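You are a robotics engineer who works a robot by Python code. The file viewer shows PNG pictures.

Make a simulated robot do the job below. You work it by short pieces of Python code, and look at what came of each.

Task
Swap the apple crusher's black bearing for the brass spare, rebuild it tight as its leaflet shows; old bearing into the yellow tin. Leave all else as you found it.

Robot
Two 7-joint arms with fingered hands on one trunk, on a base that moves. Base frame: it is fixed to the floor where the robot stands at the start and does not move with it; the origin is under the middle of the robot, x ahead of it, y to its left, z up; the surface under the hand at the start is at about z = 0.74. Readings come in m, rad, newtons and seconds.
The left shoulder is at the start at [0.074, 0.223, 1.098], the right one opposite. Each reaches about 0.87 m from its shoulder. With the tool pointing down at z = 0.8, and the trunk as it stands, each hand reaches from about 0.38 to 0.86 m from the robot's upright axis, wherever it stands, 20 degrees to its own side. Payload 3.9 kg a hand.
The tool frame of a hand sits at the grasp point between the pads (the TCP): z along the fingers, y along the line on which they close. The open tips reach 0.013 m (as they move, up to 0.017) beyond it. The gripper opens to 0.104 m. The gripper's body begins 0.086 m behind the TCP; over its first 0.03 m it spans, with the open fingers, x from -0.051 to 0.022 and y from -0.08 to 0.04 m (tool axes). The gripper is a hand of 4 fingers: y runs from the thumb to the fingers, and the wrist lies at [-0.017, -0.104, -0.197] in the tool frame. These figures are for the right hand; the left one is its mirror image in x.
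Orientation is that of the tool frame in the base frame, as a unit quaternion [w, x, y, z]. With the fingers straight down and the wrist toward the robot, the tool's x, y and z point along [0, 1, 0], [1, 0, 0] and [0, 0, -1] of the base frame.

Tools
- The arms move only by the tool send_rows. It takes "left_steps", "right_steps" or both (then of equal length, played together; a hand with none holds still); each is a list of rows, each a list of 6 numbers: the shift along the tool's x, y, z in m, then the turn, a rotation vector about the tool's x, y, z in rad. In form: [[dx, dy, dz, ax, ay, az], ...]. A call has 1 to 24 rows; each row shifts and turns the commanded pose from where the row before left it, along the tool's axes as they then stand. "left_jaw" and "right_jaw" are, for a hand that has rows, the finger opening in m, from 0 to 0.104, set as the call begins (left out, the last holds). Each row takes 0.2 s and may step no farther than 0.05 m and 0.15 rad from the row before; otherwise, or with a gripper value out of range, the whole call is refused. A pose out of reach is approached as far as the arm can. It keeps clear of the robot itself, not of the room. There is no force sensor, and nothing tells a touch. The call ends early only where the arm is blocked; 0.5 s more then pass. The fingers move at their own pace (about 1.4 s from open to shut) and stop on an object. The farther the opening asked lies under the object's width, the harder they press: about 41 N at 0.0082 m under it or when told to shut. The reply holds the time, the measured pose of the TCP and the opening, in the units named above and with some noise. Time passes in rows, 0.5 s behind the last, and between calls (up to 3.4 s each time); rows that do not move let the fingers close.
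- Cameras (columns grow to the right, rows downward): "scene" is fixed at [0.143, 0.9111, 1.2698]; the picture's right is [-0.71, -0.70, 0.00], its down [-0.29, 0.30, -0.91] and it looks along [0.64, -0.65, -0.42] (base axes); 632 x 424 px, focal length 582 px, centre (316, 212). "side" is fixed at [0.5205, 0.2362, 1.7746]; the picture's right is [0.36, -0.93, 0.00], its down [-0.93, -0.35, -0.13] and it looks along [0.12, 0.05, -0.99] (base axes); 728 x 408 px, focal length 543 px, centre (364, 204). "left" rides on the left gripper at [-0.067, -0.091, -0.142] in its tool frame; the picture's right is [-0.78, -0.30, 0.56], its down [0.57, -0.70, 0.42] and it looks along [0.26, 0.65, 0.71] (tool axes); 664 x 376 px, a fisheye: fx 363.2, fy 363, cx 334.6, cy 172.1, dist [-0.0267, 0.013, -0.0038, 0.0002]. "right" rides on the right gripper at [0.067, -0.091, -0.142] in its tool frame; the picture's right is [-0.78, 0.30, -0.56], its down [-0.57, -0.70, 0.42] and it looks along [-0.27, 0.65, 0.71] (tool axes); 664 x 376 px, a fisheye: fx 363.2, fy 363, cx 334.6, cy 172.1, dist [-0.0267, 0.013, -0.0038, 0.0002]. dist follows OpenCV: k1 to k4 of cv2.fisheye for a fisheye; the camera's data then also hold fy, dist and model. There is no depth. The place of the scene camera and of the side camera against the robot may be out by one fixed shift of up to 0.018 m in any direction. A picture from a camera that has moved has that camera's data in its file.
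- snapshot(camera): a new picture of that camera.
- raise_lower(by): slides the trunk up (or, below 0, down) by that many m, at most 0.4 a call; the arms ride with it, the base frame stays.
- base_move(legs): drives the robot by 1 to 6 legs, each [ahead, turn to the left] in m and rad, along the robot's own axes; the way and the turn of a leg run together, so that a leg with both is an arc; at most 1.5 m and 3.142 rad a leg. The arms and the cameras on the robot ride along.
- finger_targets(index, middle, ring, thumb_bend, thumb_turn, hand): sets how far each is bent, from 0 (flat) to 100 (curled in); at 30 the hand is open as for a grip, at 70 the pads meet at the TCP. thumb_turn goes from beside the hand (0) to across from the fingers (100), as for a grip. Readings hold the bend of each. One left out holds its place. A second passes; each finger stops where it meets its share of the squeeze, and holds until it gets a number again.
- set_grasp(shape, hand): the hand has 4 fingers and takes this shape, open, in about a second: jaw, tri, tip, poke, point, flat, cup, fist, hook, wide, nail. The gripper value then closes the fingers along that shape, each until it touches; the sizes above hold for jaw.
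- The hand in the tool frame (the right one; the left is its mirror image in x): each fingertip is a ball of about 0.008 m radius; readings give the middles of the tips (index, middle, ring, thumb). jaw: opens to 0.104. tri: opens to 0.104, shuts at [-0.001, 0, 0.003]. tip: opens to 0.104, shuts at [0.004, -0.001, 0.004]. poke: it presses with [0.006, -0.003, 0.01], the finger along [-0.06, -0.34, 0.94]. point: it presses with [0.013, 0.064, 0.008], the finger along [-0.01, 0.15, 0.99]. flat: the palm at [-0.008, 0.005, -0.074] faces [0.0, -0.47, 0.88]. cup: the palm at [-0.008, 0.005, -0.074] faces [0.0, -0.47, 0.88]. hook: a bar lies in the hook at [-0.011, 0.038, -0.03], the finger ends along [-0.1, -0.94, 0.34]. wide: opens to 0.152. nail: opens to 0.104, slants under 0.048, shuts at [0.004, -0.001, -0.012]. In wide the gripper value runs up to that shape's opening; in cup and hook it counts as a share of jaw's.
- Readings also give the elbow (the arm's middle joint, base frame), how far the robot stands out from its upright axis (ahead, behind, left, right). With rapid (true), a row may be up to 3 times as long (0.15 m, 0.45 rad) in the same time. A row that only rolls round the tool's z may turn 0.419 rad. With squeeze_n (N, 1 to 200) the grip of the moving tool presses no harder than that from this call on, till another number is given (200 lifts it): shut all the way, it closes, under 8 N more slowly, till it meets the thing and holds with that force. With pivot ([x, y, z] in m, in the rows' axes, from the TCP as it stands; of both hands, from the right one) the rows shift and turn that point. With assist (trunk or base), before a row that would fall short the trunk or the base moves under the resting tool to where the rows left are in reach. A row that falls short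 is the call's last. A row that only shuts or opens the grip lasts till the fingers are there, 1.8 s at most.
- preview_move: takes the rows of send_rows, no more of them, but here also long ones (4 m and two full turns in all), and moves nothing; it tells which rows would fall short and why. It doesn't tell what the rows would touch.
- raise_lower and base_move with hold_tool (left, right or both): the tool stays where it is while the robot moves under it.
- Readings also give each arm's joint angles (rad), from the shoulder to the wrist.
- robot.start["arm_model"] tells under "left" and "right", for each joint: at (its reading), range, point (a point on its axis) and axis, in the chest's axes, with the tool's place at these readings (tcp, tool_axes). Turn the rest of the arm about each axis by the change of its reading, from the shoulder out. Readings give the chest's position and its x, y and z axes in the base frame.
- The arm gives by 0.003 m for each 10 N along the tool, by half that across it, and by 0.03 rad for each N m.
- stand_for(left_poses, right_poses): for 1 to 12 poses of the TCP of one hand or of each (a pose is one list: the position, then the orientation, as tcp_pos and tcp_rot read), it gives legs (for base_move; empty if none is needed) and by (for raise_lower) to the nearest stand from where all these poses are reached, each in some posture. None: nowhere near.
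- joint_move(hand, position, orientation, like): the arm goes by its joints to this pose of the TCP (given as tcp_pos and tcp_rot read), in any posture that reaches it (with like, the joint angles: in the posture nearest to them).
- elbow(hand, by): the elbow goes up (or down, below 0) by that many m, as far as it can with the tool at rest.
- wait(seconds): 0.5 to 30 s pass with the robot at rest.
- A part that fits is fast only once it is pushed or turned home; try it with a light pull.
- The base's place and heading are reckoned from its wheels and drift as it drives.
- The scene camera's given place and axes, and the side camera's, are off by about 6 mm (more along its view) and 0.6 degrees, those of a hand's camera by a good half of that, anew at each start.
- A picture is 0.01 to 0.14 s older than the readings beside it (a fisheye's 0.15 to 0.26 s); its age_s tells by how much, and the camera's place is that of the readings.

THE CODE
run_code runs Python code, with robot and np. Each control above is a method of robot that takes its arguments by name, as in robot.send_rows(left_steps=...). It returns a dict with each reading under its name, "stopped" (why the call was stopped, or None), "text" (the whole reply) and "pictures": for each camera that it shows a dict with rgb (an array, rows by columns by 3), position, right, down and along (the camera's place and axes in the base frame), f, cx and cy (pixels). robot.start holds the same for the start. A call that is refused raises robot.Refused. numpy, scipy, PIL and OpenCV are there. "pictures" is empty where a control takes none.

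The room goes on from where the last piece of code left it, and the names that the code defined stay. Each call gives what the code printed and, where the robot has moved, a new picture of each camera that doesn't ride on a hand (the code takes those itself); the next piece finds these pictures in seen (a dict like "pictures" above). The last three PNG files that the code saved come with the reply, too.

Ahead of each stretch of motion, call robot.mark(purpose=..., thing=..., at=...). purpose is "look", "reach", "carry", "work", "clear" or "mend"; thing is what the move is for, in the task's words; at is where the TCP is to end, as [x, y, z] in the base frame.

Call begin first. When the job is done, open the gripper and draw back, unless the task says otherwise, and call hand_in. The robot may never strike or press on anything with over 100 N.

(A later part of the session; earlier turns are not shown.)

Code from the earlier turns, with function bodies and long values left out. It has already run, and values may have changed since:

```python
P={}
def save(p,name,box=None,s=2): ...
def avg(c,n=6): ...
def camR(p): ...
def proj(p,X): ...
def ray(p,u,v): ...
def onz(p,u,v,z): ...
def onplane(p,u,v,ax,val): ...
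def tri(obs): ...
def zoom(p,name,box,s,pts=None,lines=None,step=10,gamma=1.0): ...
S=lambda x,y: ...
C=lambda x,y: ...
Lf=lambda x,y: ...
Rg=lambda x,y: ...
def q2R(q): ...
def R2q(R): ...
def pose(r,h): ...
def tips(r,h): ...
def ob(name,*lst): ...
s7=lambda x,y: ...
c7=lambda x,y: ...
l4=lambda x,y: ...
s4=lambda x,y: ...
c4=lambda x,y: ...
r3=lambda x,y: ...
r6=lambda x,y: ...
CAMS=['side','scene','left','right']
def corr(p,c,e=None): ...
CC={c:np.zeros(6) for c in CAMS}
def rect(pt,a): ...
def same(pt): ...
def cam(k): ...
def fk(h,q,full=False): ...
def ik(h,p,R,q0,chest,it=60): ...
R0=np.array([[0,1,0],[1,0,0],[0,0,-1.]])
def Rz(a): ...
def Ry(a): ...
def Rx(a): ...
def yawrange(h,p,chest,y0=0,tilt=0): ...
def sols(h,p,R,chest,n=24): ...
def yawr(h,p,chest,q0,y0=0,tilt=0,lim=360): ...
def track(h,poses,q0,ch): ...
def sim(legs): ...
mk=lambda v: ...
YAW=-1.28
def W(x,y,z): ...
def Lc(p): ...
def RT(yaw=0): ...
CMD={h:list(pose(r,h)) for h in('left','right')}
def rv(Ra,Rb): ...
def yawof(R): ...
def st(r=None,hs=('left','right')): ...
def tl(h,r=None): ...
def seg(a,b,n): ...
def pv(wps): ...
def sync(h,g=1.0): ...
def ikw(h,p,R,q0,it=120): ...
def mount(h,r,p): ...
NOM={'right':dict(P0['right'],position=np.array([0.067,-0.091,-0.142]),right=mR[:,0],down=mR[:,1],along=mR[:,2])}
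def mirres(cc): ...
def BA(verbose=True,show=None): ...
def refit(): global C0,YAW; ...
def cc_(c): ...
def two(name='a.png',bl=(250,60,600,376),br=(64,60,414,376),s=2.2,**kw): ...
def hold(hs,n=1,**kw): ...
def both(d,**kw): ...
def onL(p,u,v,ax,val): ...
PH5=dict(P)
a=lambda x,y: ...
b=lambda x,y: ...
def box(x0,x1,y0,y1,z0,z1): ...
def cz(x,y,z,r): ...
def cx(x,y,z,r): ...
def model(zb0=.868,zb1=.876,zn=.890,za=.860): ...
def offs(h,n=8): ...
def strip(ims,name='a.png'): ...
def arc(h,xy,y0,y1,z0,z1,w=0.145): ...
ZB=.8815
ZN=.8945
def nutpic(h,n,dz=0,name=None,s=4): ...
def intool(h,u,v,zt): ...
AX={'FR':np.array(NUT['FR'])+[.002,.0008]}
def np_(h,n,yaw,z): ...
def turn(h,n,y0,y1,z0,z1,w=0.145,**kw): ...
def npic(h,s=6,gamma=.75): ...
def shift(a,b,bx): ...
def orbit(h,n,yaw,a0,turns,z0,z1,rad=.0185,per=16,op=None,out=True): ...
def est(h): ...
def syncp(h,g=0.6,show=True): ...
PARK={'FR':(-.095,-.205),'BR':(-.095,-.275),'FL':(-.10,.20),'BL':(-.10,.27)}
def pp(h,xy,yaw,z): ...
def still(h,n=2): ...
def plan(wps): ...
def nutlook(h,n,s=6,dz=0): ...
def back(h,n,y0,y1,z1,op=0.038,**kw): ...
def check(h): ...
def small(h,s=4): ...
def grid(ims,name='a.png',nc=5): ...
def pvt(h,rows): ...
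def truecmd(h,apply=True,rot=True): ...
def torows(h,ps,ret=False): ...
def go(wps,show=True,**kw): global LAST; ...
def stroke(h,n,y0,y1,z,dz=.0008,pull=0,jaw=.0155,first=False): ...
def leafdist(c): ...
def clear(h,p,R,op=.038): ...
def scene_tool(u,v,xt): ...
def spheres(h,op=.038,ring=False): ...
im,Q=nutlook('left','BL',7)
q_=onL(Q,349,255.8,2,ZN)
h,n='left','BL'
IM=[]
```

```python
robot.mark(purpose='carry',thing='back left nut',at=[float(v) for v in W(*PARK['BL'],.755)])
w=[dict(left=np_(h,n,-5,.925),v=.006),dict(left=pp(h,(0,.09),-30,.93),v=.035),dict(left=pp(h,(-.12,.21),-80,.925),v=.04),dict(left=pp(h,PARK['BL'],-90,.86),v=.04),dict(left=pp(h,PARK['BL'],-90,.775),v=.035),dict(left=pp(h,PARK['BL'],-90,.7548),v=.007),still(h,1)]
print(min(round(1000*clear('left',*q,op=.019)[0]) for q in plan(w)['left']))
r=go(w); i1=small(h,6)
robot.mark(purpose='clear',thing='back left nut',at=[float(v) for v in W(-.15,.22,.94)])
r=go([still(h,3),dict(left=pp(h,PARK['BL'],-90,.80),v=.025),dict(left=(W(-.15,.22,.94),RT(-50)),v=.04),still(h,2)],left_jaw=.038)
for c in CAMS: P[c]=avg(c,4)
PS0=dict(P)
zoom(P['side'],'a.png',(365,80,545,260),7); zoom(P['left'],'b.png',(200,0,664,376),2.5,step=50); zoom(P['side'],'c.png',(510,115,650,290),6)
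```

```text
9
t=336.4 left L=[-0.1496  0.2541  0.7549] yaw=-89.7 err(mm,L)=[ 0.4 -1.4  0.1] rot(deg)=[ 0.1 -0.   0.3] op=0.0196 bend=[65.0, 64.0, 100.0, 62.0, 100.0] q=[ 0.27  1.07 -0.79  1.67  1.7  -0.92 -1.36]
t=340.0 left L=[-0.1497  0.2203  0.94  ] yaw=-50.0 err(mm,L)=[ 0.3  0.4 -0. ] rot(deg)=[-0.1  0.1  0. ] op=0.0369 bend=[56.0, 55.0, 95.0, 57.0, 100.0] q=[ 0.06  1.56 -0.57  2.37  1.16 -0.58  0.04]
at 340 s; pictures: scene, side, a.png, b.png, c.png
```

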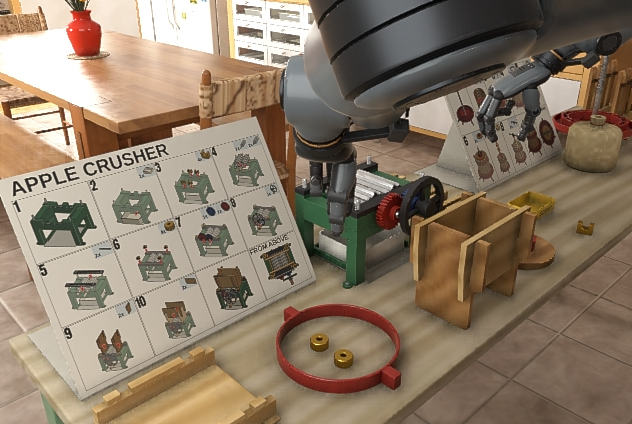

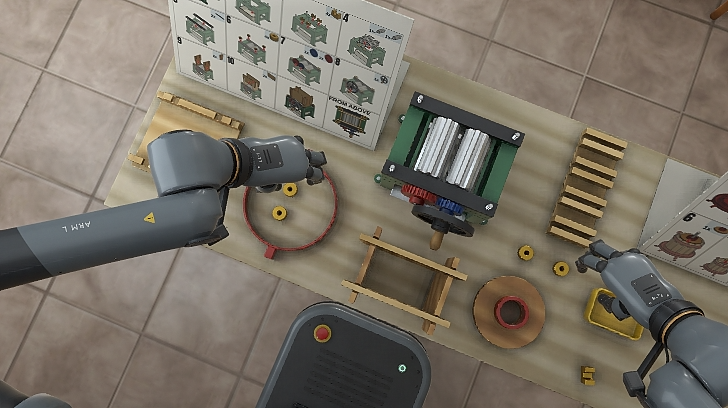

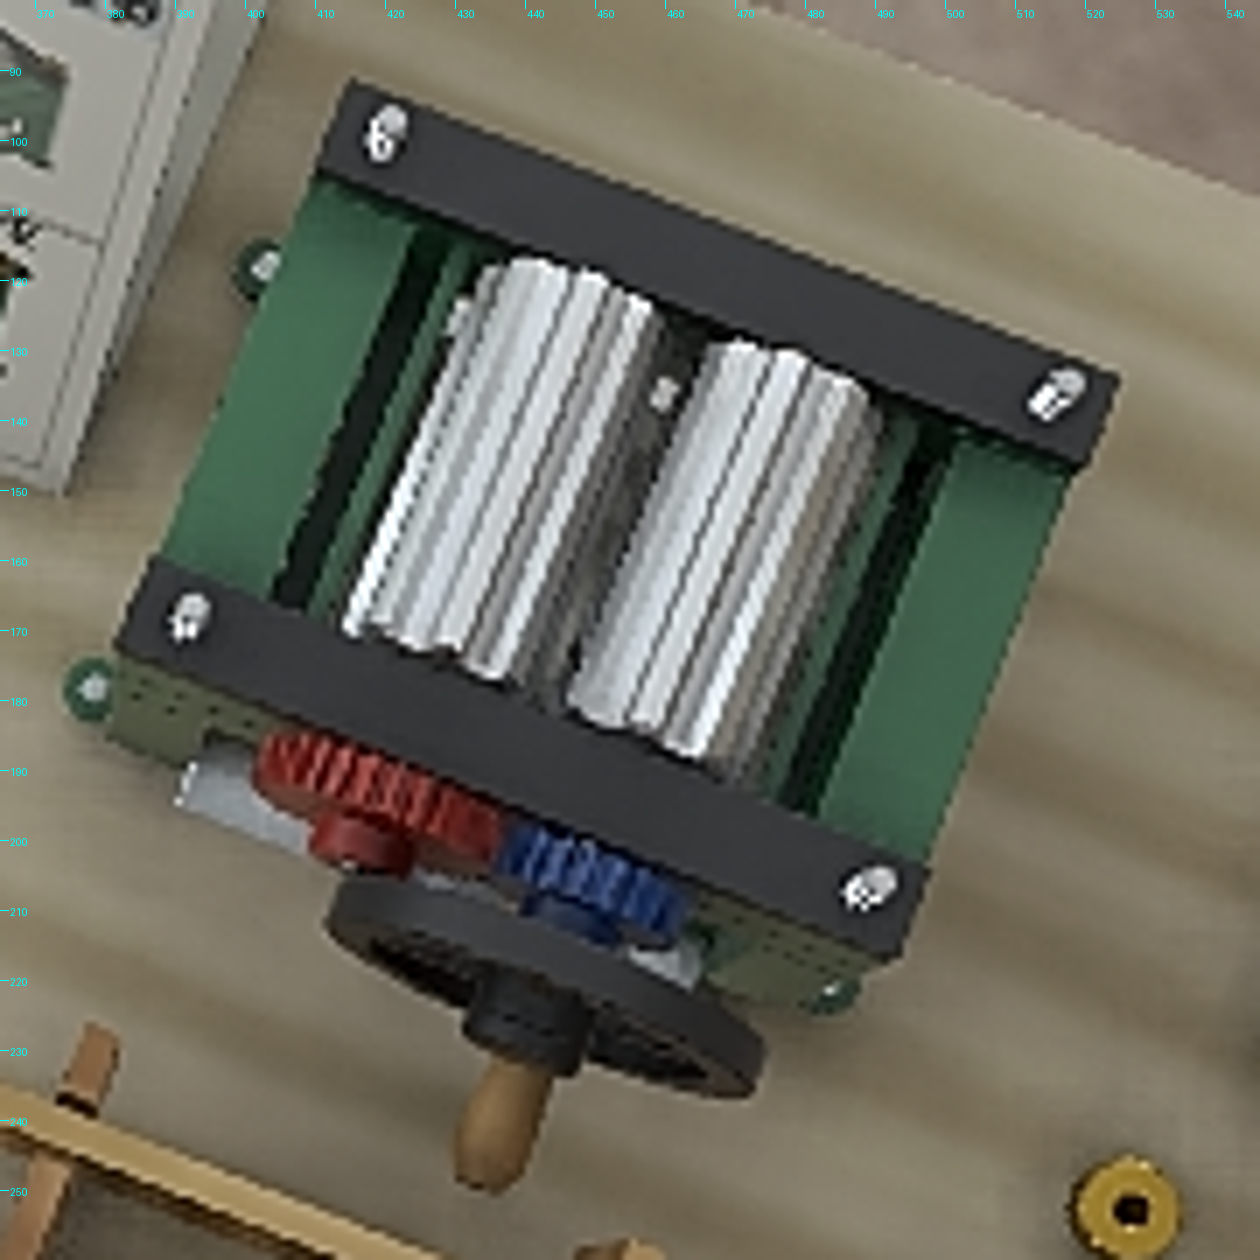

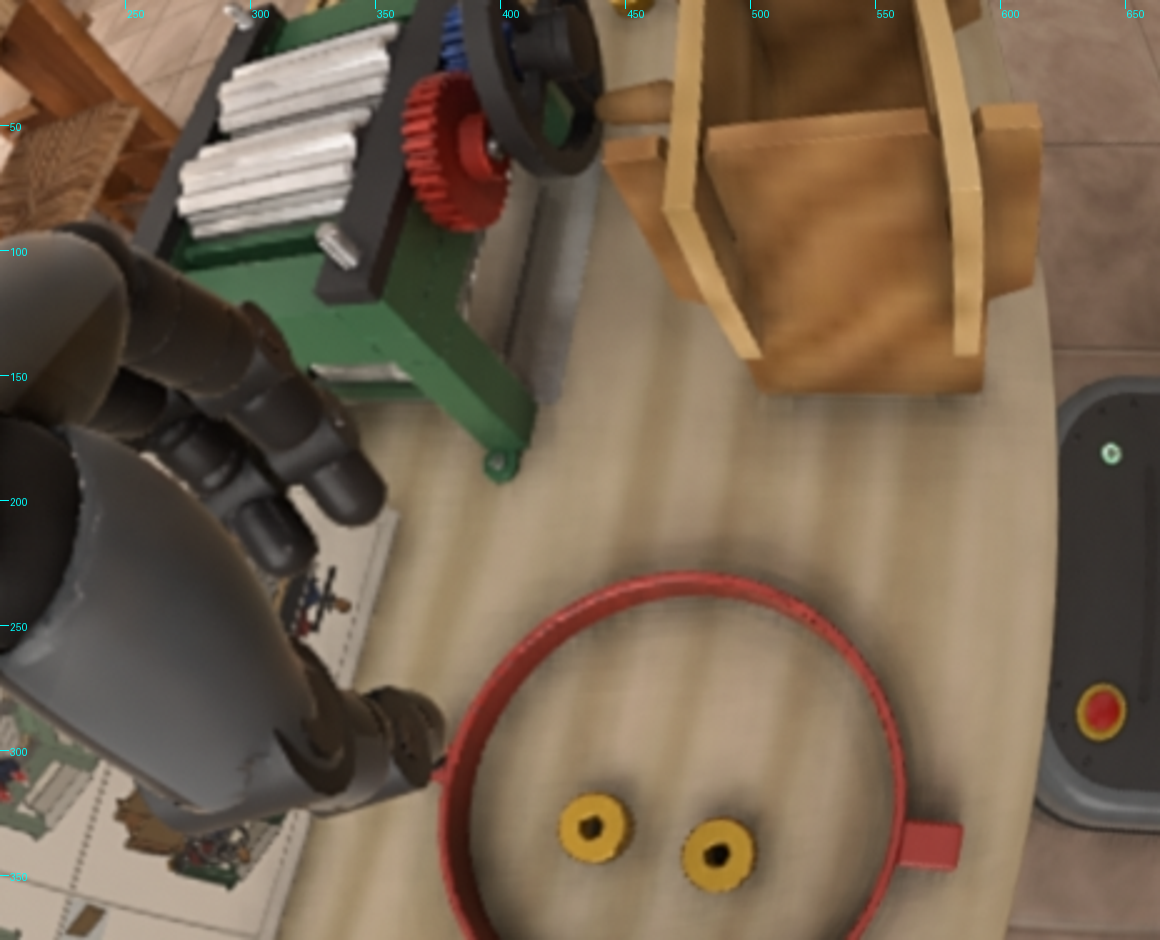

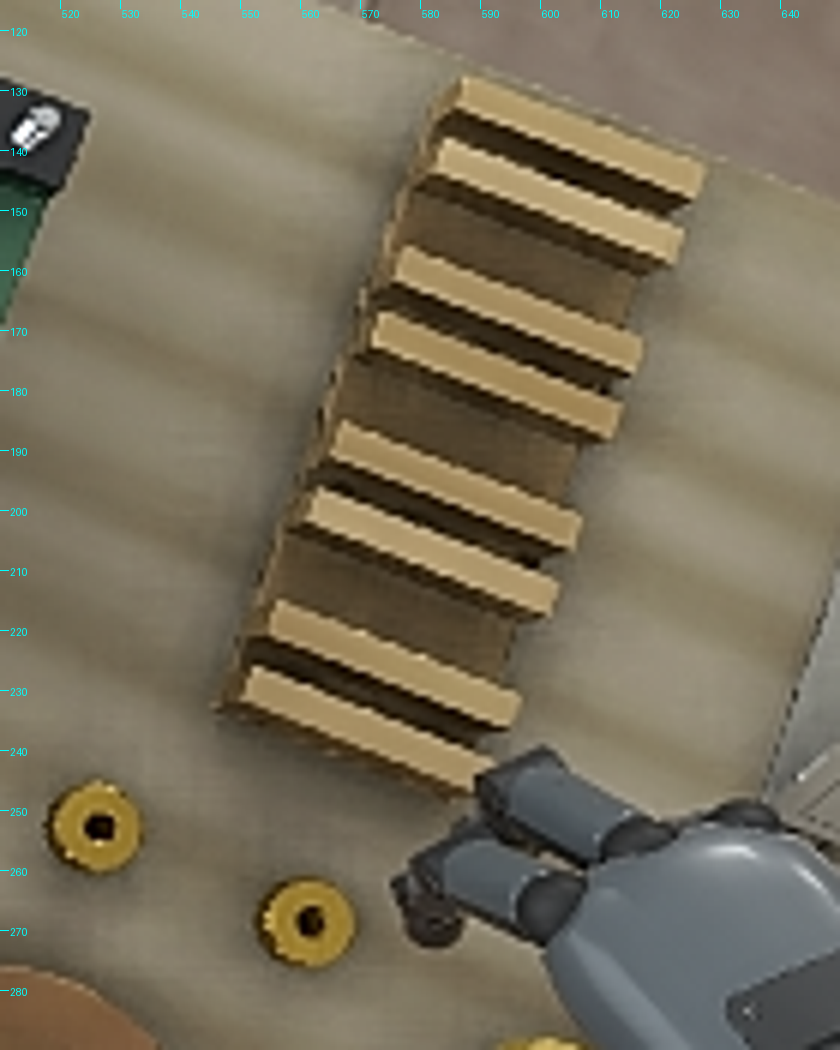

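```python
truecmd('right'); h='right'
robot.mark(purpose='reach',thing='front bar',at=[float(v) for v in W(-.0615,-.072,.881)])
w=[dict(right=(W(-.062,-.085,.93),RT(0))),dict(right=(W(-.0612,-.072,.915),None),v=.015),dict(right=(W(-.0612,-.072,.899),None),v=.01),still(h,2)]
r=go(w,right_jaw=.031); print(r['right_fingertips'])
def cq(h,p=None):
    c=corr(NOM[h],CC[h]); t,R=CMD[h]; return dict(c,rgb=(p or P[h])['rgb'],position=t+R@c['position'],right=R@c['right'],down=R@c['down'],along=R@c['along'])
def barm(x,dz=0): return box(x-.012,x+.012,-.099,.098,ZB-.008+dz,ZB+dz)
def studs(): return [cz(*AX[k],z,.004) for k in AX for z in(ZB,.896)]
P['right']=avg('right',3); zoom(cq('right'),'a.png',(100,60,400,376),4,lines=barm(-.0624)+studs(),step=20,gamma=.75)
P['left']=avg('left',3); zoom(cq('left'),'b.png',(280,0,460,140),6,lines=barm(-.0624)+studs(),step=20,gamma=.75)
```

```text
truecmd right [-0.8  0.7 -0.9] [-0.    0.   -0.25]
t=342.4 right L=[-0.061  -0.0718  0.8992] yaw=0.1 err(mm,L)=[0.1 0.2 0.2] rot(deg)=[-0.2  0.2  0.1] op=0.0299 bend=[58.0, 59.0, 95.0, 59.0, 100.0] q=[ 0.9   0.87 -1.46  2.02  0.32 -1.24  1.61]
[[0.0089, 0.0238, 0.0041], [-0.0108, 0.0223, 0.0043], [-0.0302, -0.0066, -0.0544], [-0.0003, -0.0239, 0.0027]]
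at 342 s; pictures: scene, side, a.png, b.png
```

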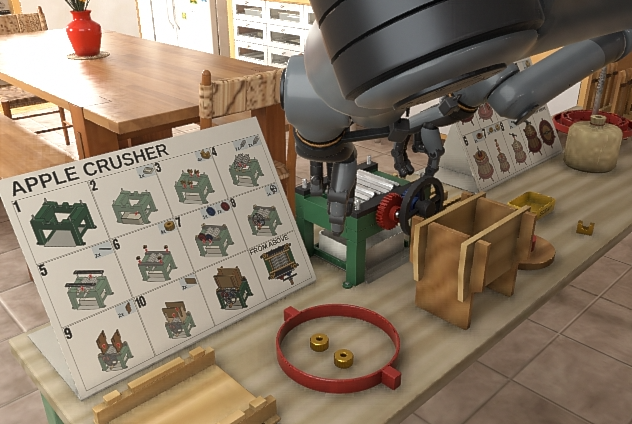

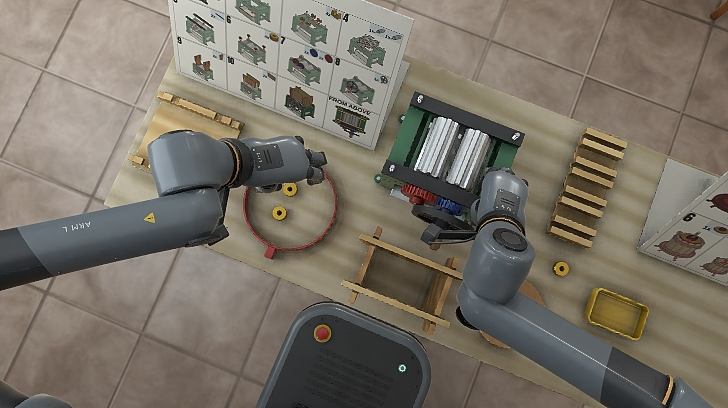

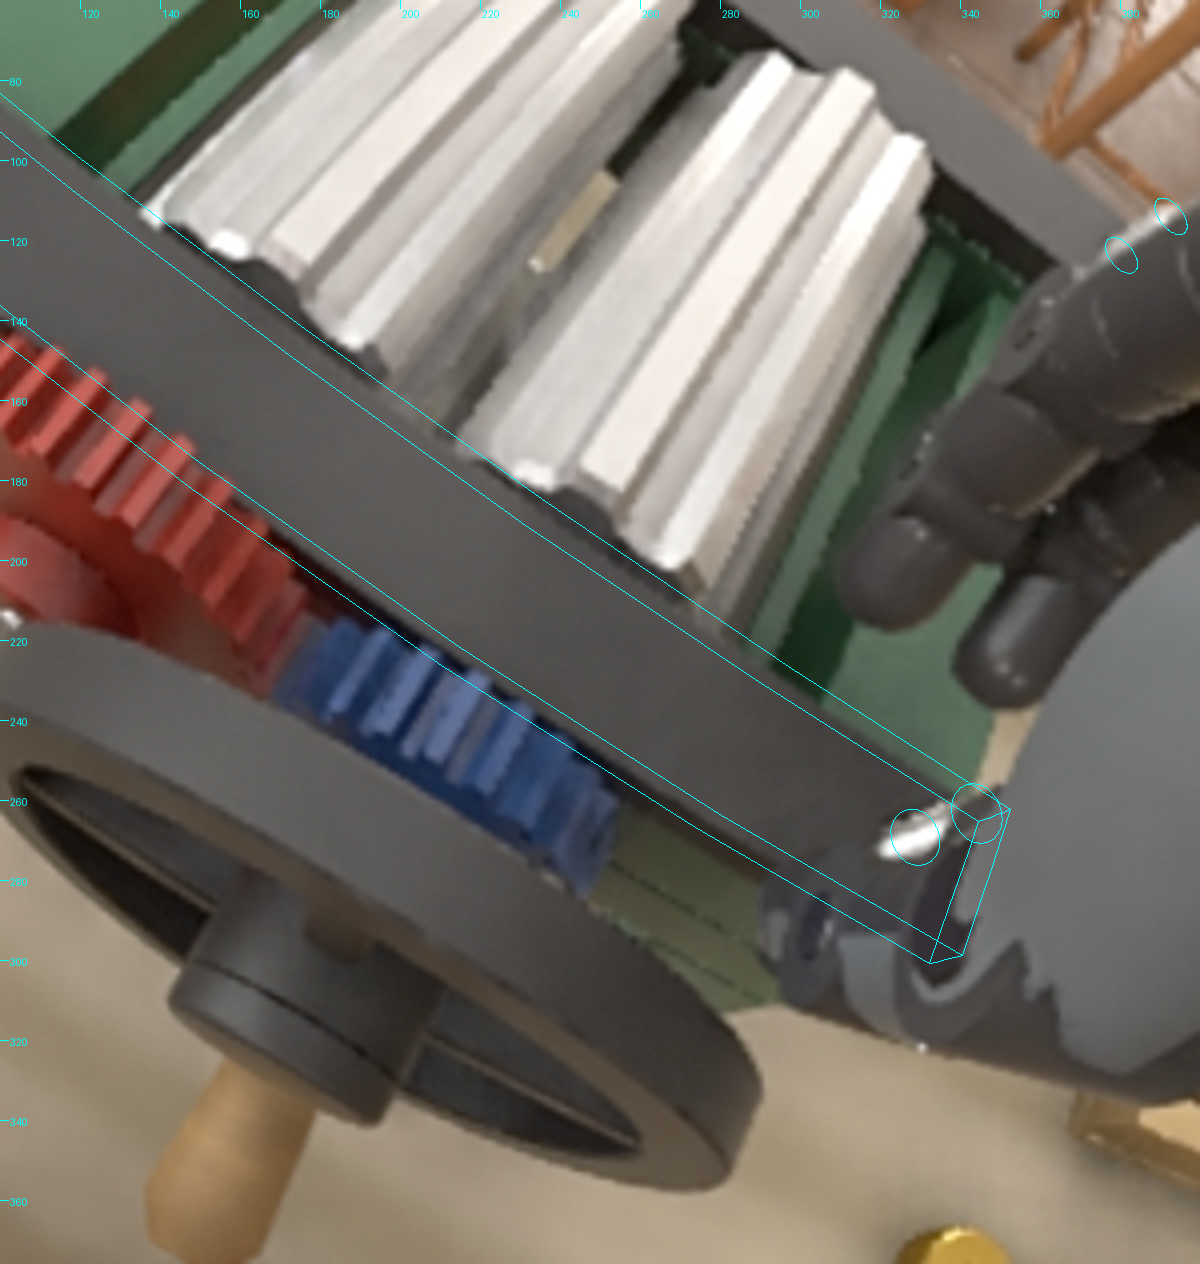

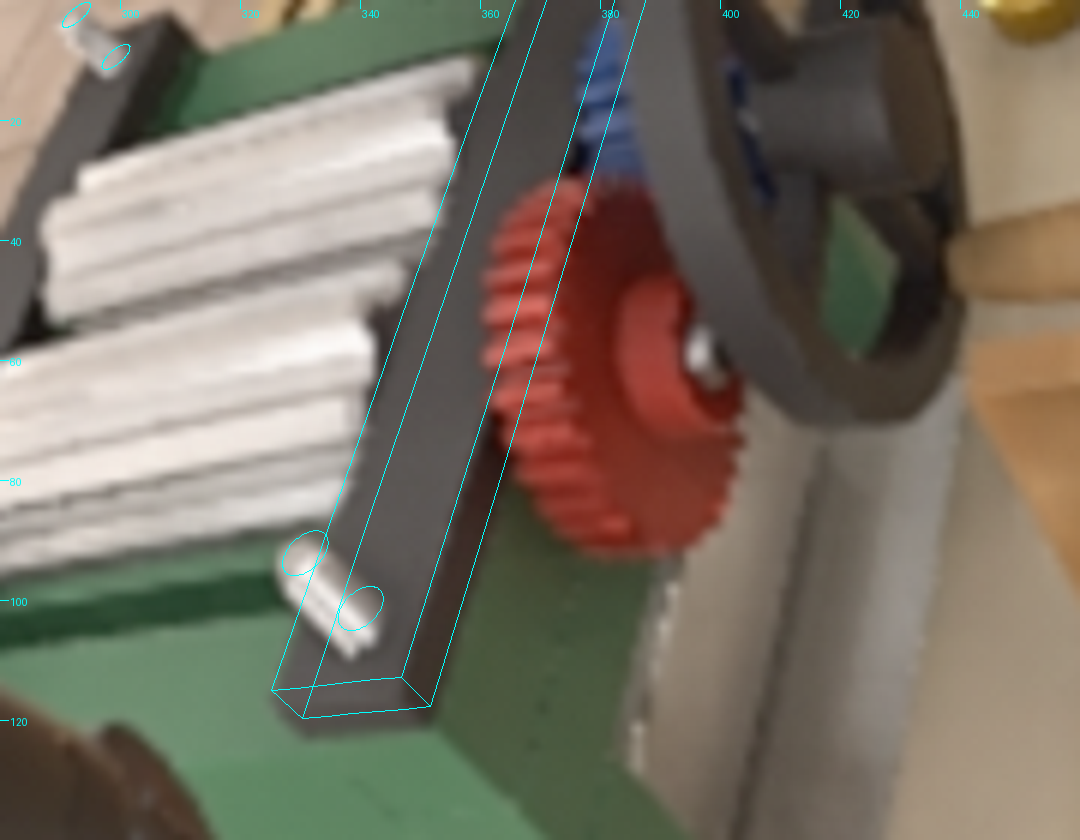

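```python
r=go([dict(right=(W(-.062,-.072,.8808),None),v=.005),still(h,1)])
P['right']=avg('right',3); i1=zoom(cq('right'),None,(220,160,390,340),4.5,lines=barm(-.0624)+studs(),step=20,gamma=.75)
r=go([still(h,4)],right_jaw=.011,squeeze_n=40); print(r['right_fingertips'])
P['right']=avg('right',3); BF0=dict(P=P['right'],cmd=[CMD[h][0].copy(),CMD[h][1].copy()],r=r)
strip([i1,zoom(cq('right'),None,(220,160,390,340),4.5,lines=barm(-.0624)+studs(),step=20,gamma=.75)])
```

```text
t=343.7 right L=[-0.0616 -0.0717  0.8809] yaw=0.1 err(mm,L)=[0.3 0.3 0.1] rot(deg)=[-0.2  0.1  0.1] op=0.0299 bend=[58.0, 59.0, 95.0, 59.0, 100.0] q=[ 0.88  0.85 -1.48  1.98  0.29 -1.21  1.63]
t=345.6 right L=[-0.0614 -0.0716  0.8805] yaw=0.1 err(mm,L)=[ 0.5  0.4 -0.3] rot(deg)=[-0.2  0.1  0.1] op=0.0161 bend=[64.0, 64.0, 100.0, 61.0, 100.0] q=[ 0.88  0.85 -1.48  1.98  0.29 -1.21  1.63]
[[0.008, 0.0157, 0.0051], [-0.0112, 0.017, 0.0048], [-0.0295, -0.0058, -0.0631], [-0.0003, -0.0195, 0.0023]]
at 346 s; pictures: scene, side, a.png
```

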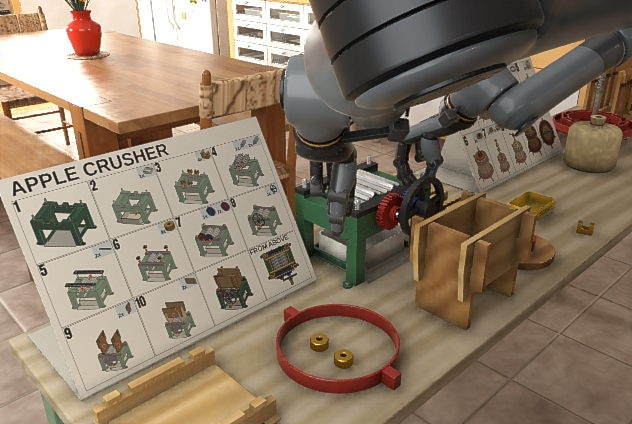

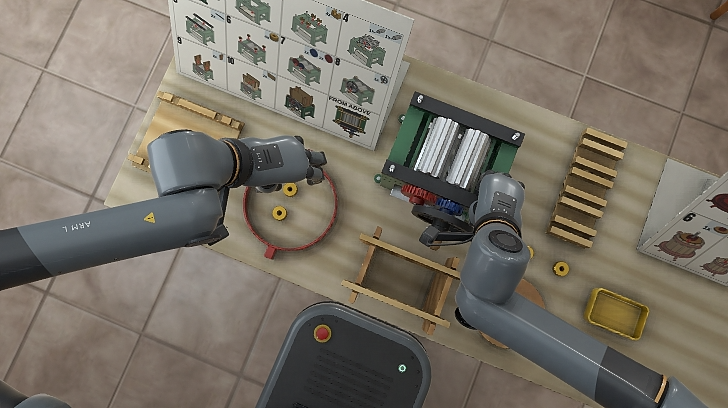

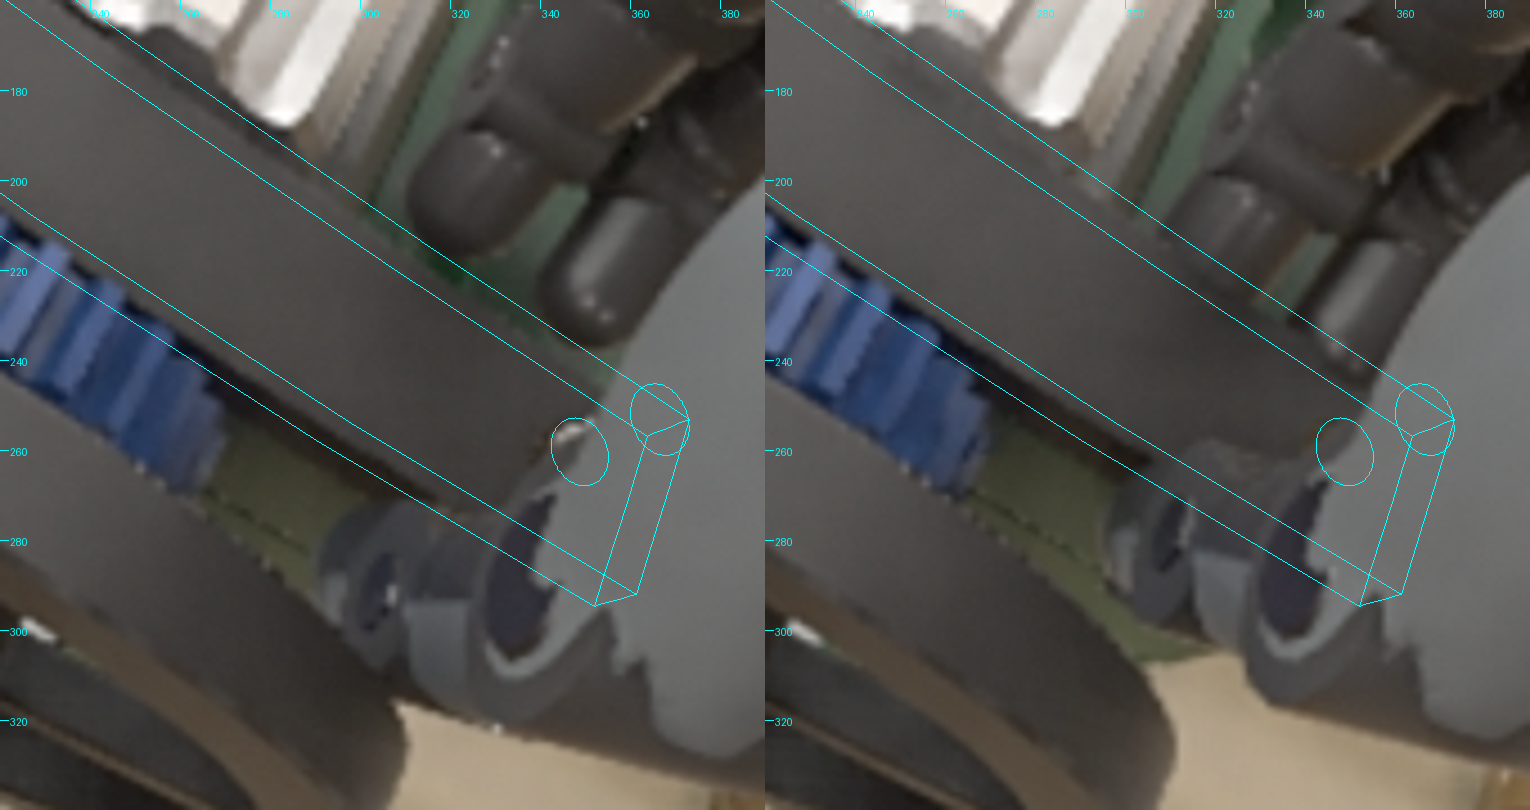

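```python
robot.mark(purpose='carry',thing='front bar',at=[float(v) for v in W(-.026,-.325,.778)])
r=go([dict(right=(W(-.062,-.072,.8908),None),v=.002),still(h,1)]); print(r['right_fingertips'])
P['right']=avg('right',3); P['left']=avg('left',3)
strip([zoom(q,None,(0,0,380,330),2,step=50,gamma=.75) for q in(BF0['P'],P['right'])],'a.png')
zoom(cq('left'),'b.png',(280,0,460,140),6,lines=barm(-.0624,.01),step=20,gamma=.75)
```

```text
t=347.2 right L=[-0.0622 -0.0715  0.8915] yaw=0.1 err(mm,L)=[-0.3  0.5  0.7] rot(deg)=[-0.2  0.1  0.1] op=0.016 bend=[64.0, 64.0, 100.0, 61.0, 100.0] q=[ 0.89  0.86 -1.47  2.    0.31 -1.23  1.62]
[[0.008, 0.0157, 0.0051], [-0.0112, 0.017, 0.0048], [-0.0298, -0.0054, -0.0641], [0.0001, -0.0187, 0.0026]]
at 347 s; pictures: scene, side, a.png, b.png
```

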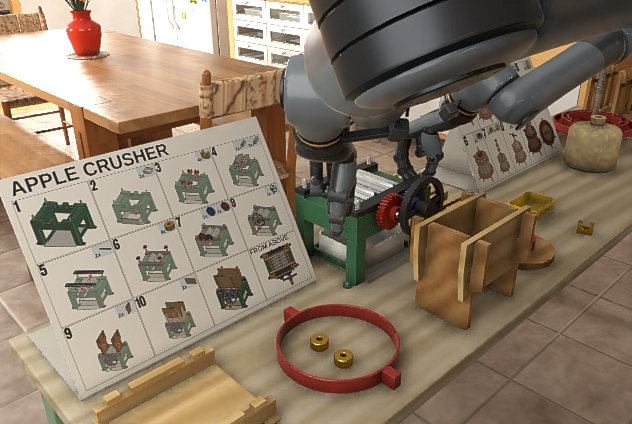

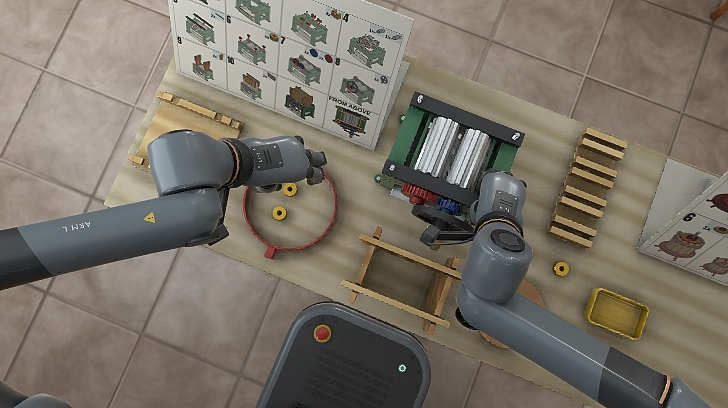

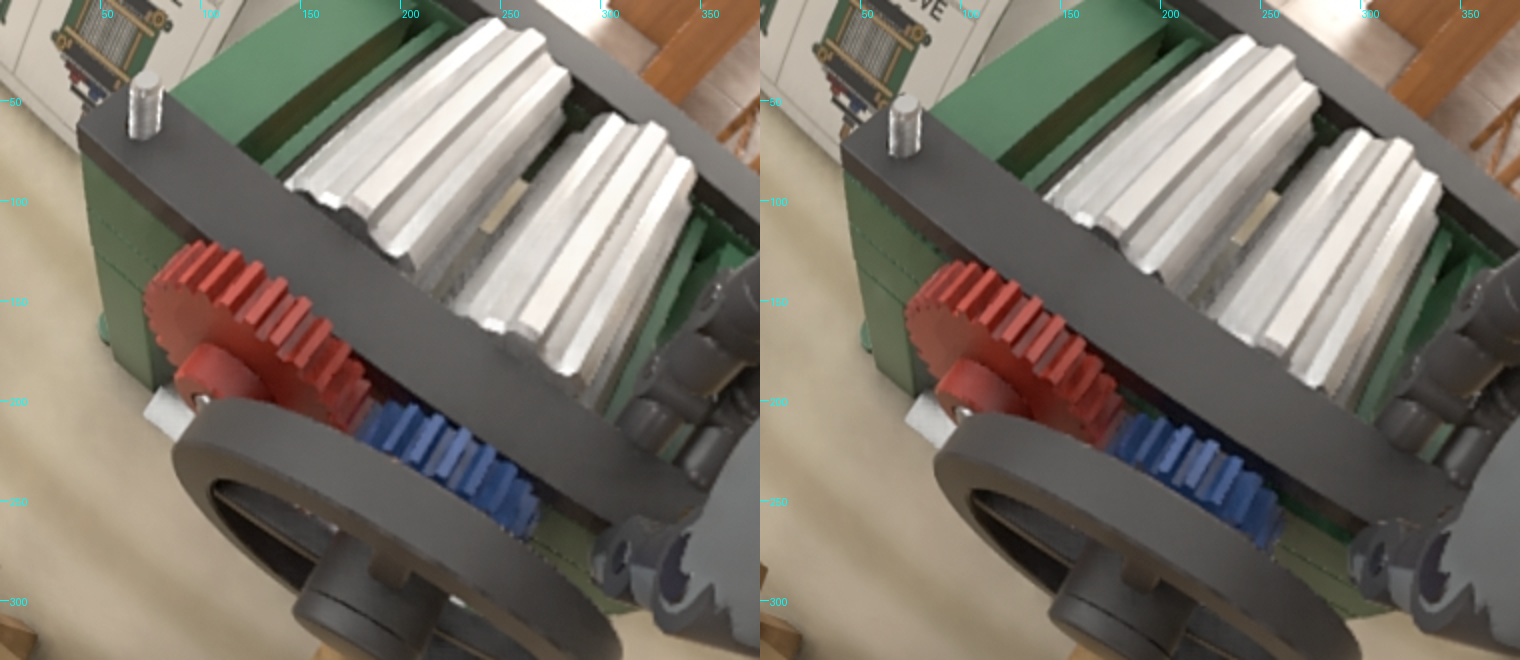

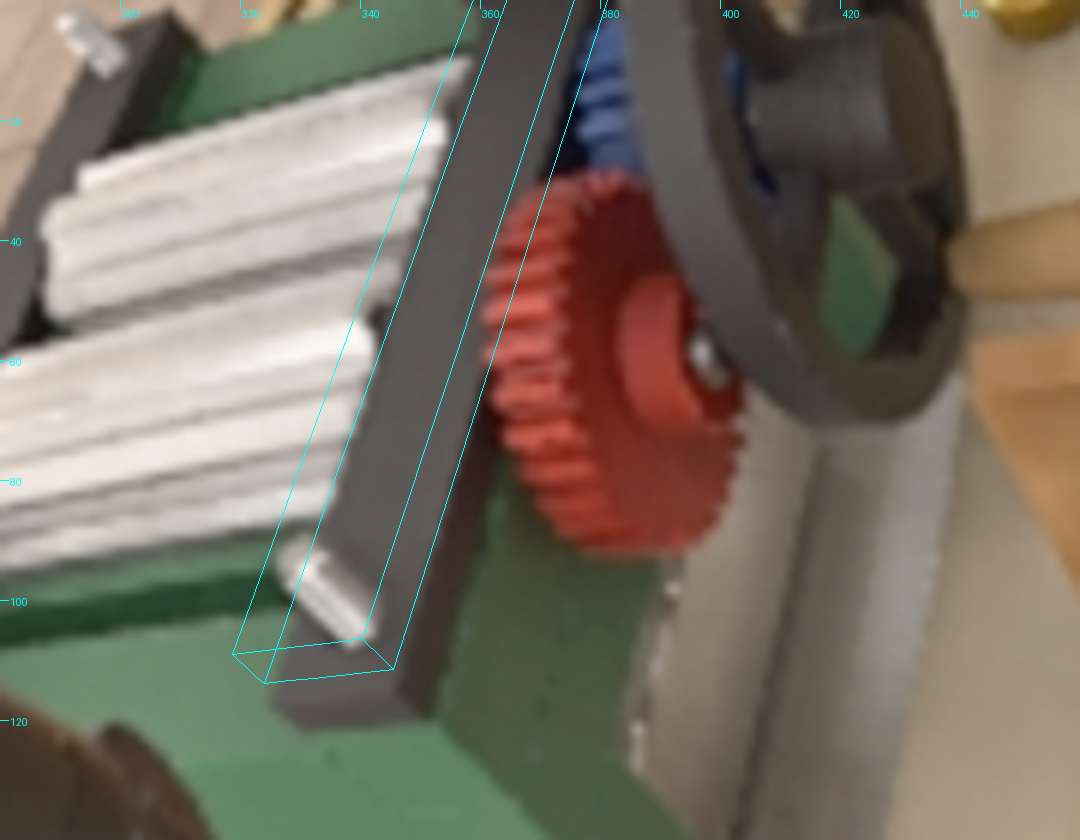

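```python
def RL(yaw=0,rx=0,ry=0): return Rz(YAW)@Rx(rx)@Ry(ry)@Rz(yaw)@R0
PA=P['right']; LA=P['left']
r=go([dict(right=(W(-.062,-.072,.8908),RL(0,3.5)),n=4),still(h,2)]); print(r['right_fingertips'])
P['right']=avg('right',3); P['left']=avg('left',3)
strip([zoom(q,None,(0,0,380,330),2,step=50,gamma=.75) for q in(PA,P['right'])],'a.png')
strip([zoom(q,None,(300,40,400,140),7,step=20,gamma=.75) for q in(LA,P['left'])],'b.png')
```

```text
t=348.5 right L=[-0.062  -0.0716  0.8918] yaw=-0.2 err(mm,L)=[-0.1  0.4  1. ] rot(deg)=[-0.   0.1 -0.2] op=0.0161 bend=[64.0, 65.0, 100.0, 61.0, 100.0] q=[ 0.86  0.9  -1.45  2.02  0.3  -1.16  1.64]
[[0.008, 0.0157, 0.0051], [-0.011, 0.0148, 0.0029], [-0.0298, -0.0054, -0.0641], [-0.0004, -0.0192, 0.0029]]
at 349 s; pictures: scene, side, a.png, b.png
```

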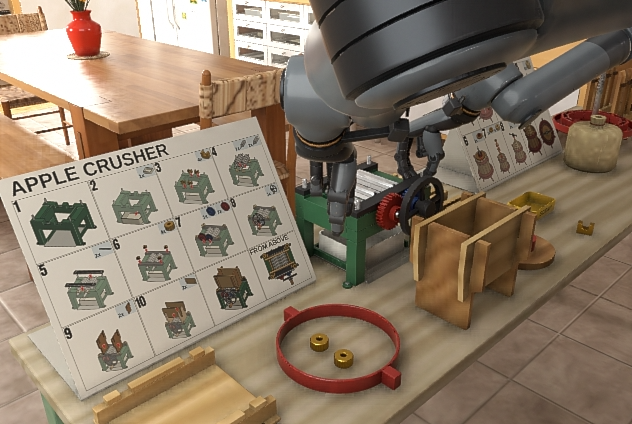

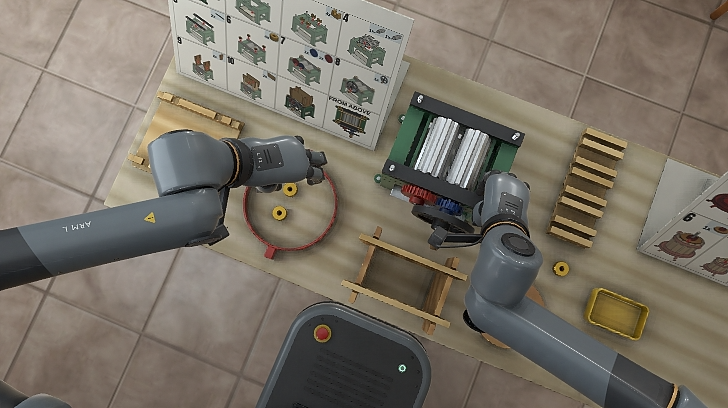

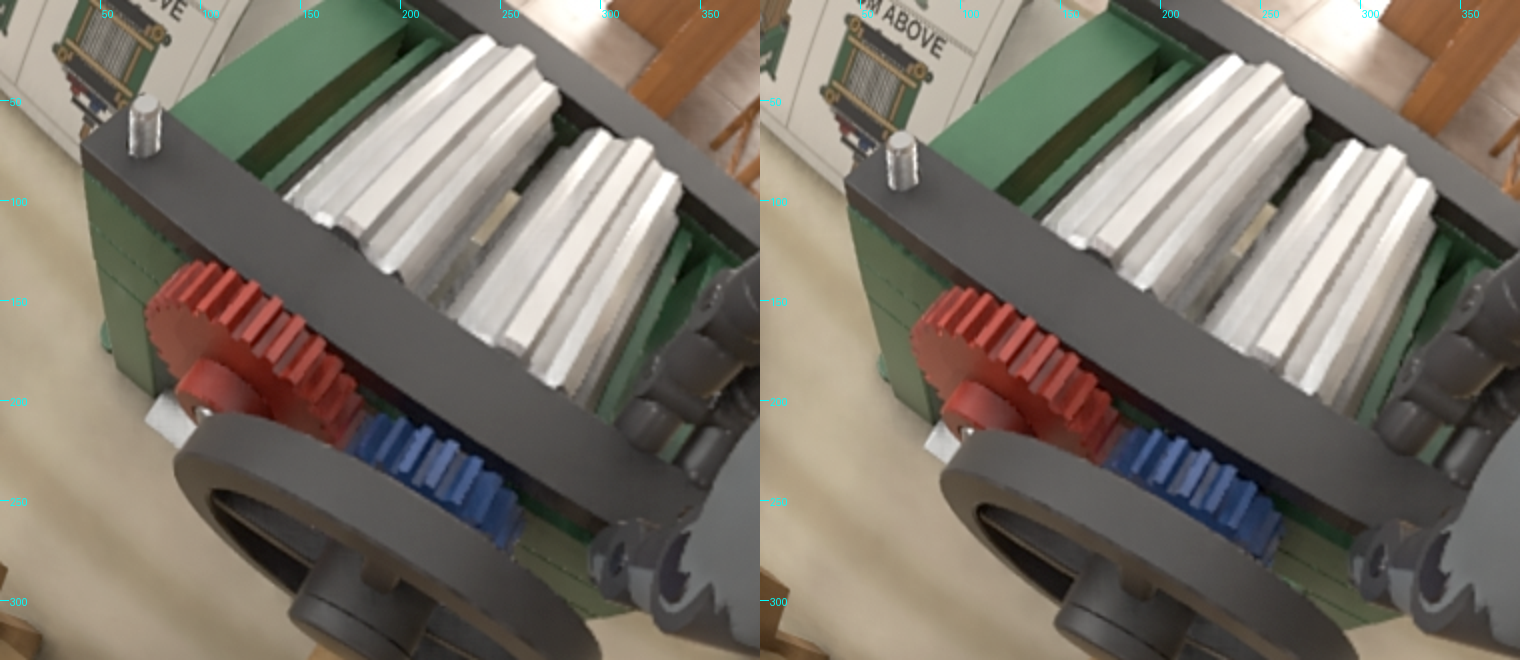

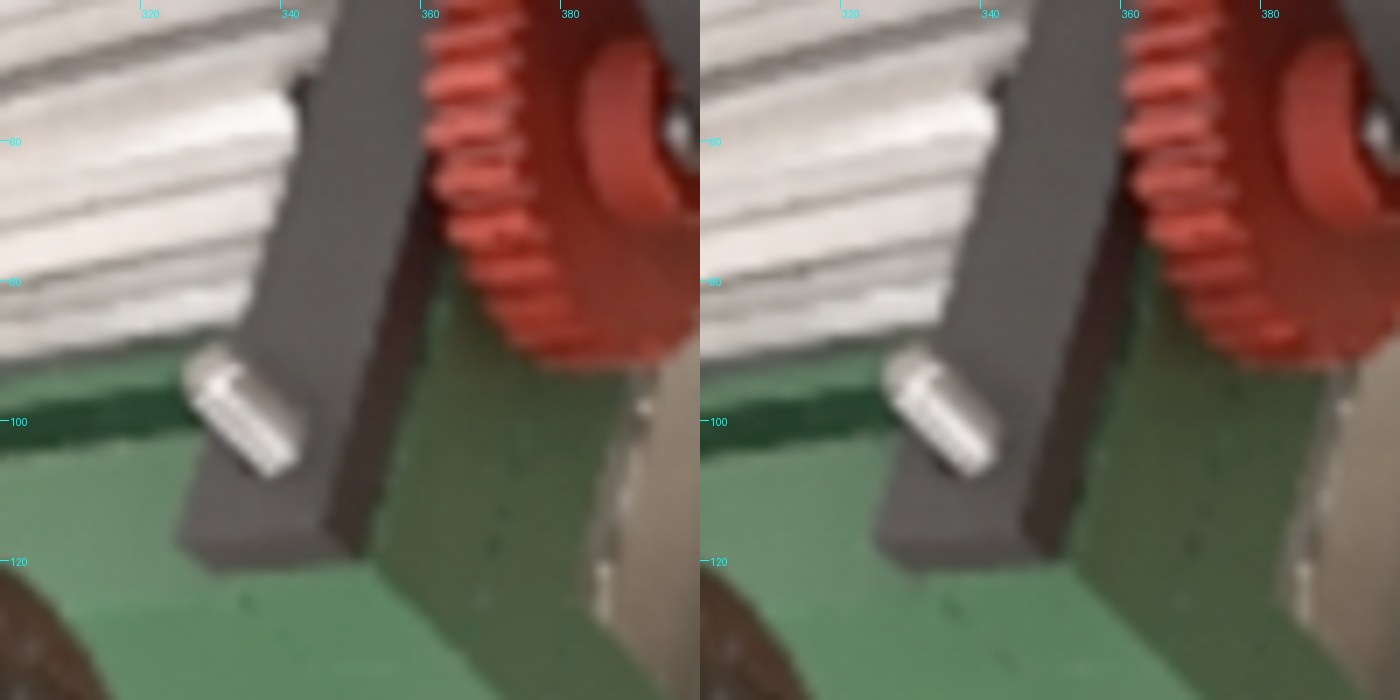

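```python
PA=P['right']; LA=P['left']
r=go([still(h,3),dict(right=(W(-.062,-.072,.8908),RL(0,7)),n=4),still(h,2)],right_jaw=.004,squeeze_n=200); print(r['right_fingertips'])
P['right']=avg('right',3); P['left']=avg('left',3)
strip([zoom(q,None,(0,0,380,330),2,step=50,gamma=.75) for q in(PA,P['right'])],'a.png')
strip([zoom(q,None,(300,40,400,140),7,step=20,gamma=.75) for q in(LA,P['left'])],'b.png')
```

```text
t=350.5 right L=[-0.0622 -0.0717  0.8919] yaw=-0.2 err(mm,L)=[-0.3  0.3  1.1] rot(deg)=[-0.  -0.1 -0.2] op=0.0132 bend=[64.0, 65.0, 100.0, 61.0, 100.0] q=[ 0.83  0.92 -1.43  2.03  0.28 -1.09  1.66]
[[0.0078, 0.0154, 0.004], [-0.011, 0.0148, 0.0029], [-0.0298, -0.0054, -0.0641], [-0.0005, -0.0184, 0.0025]]
at 351 s; pictures: scene, side, a.png, b.png
```

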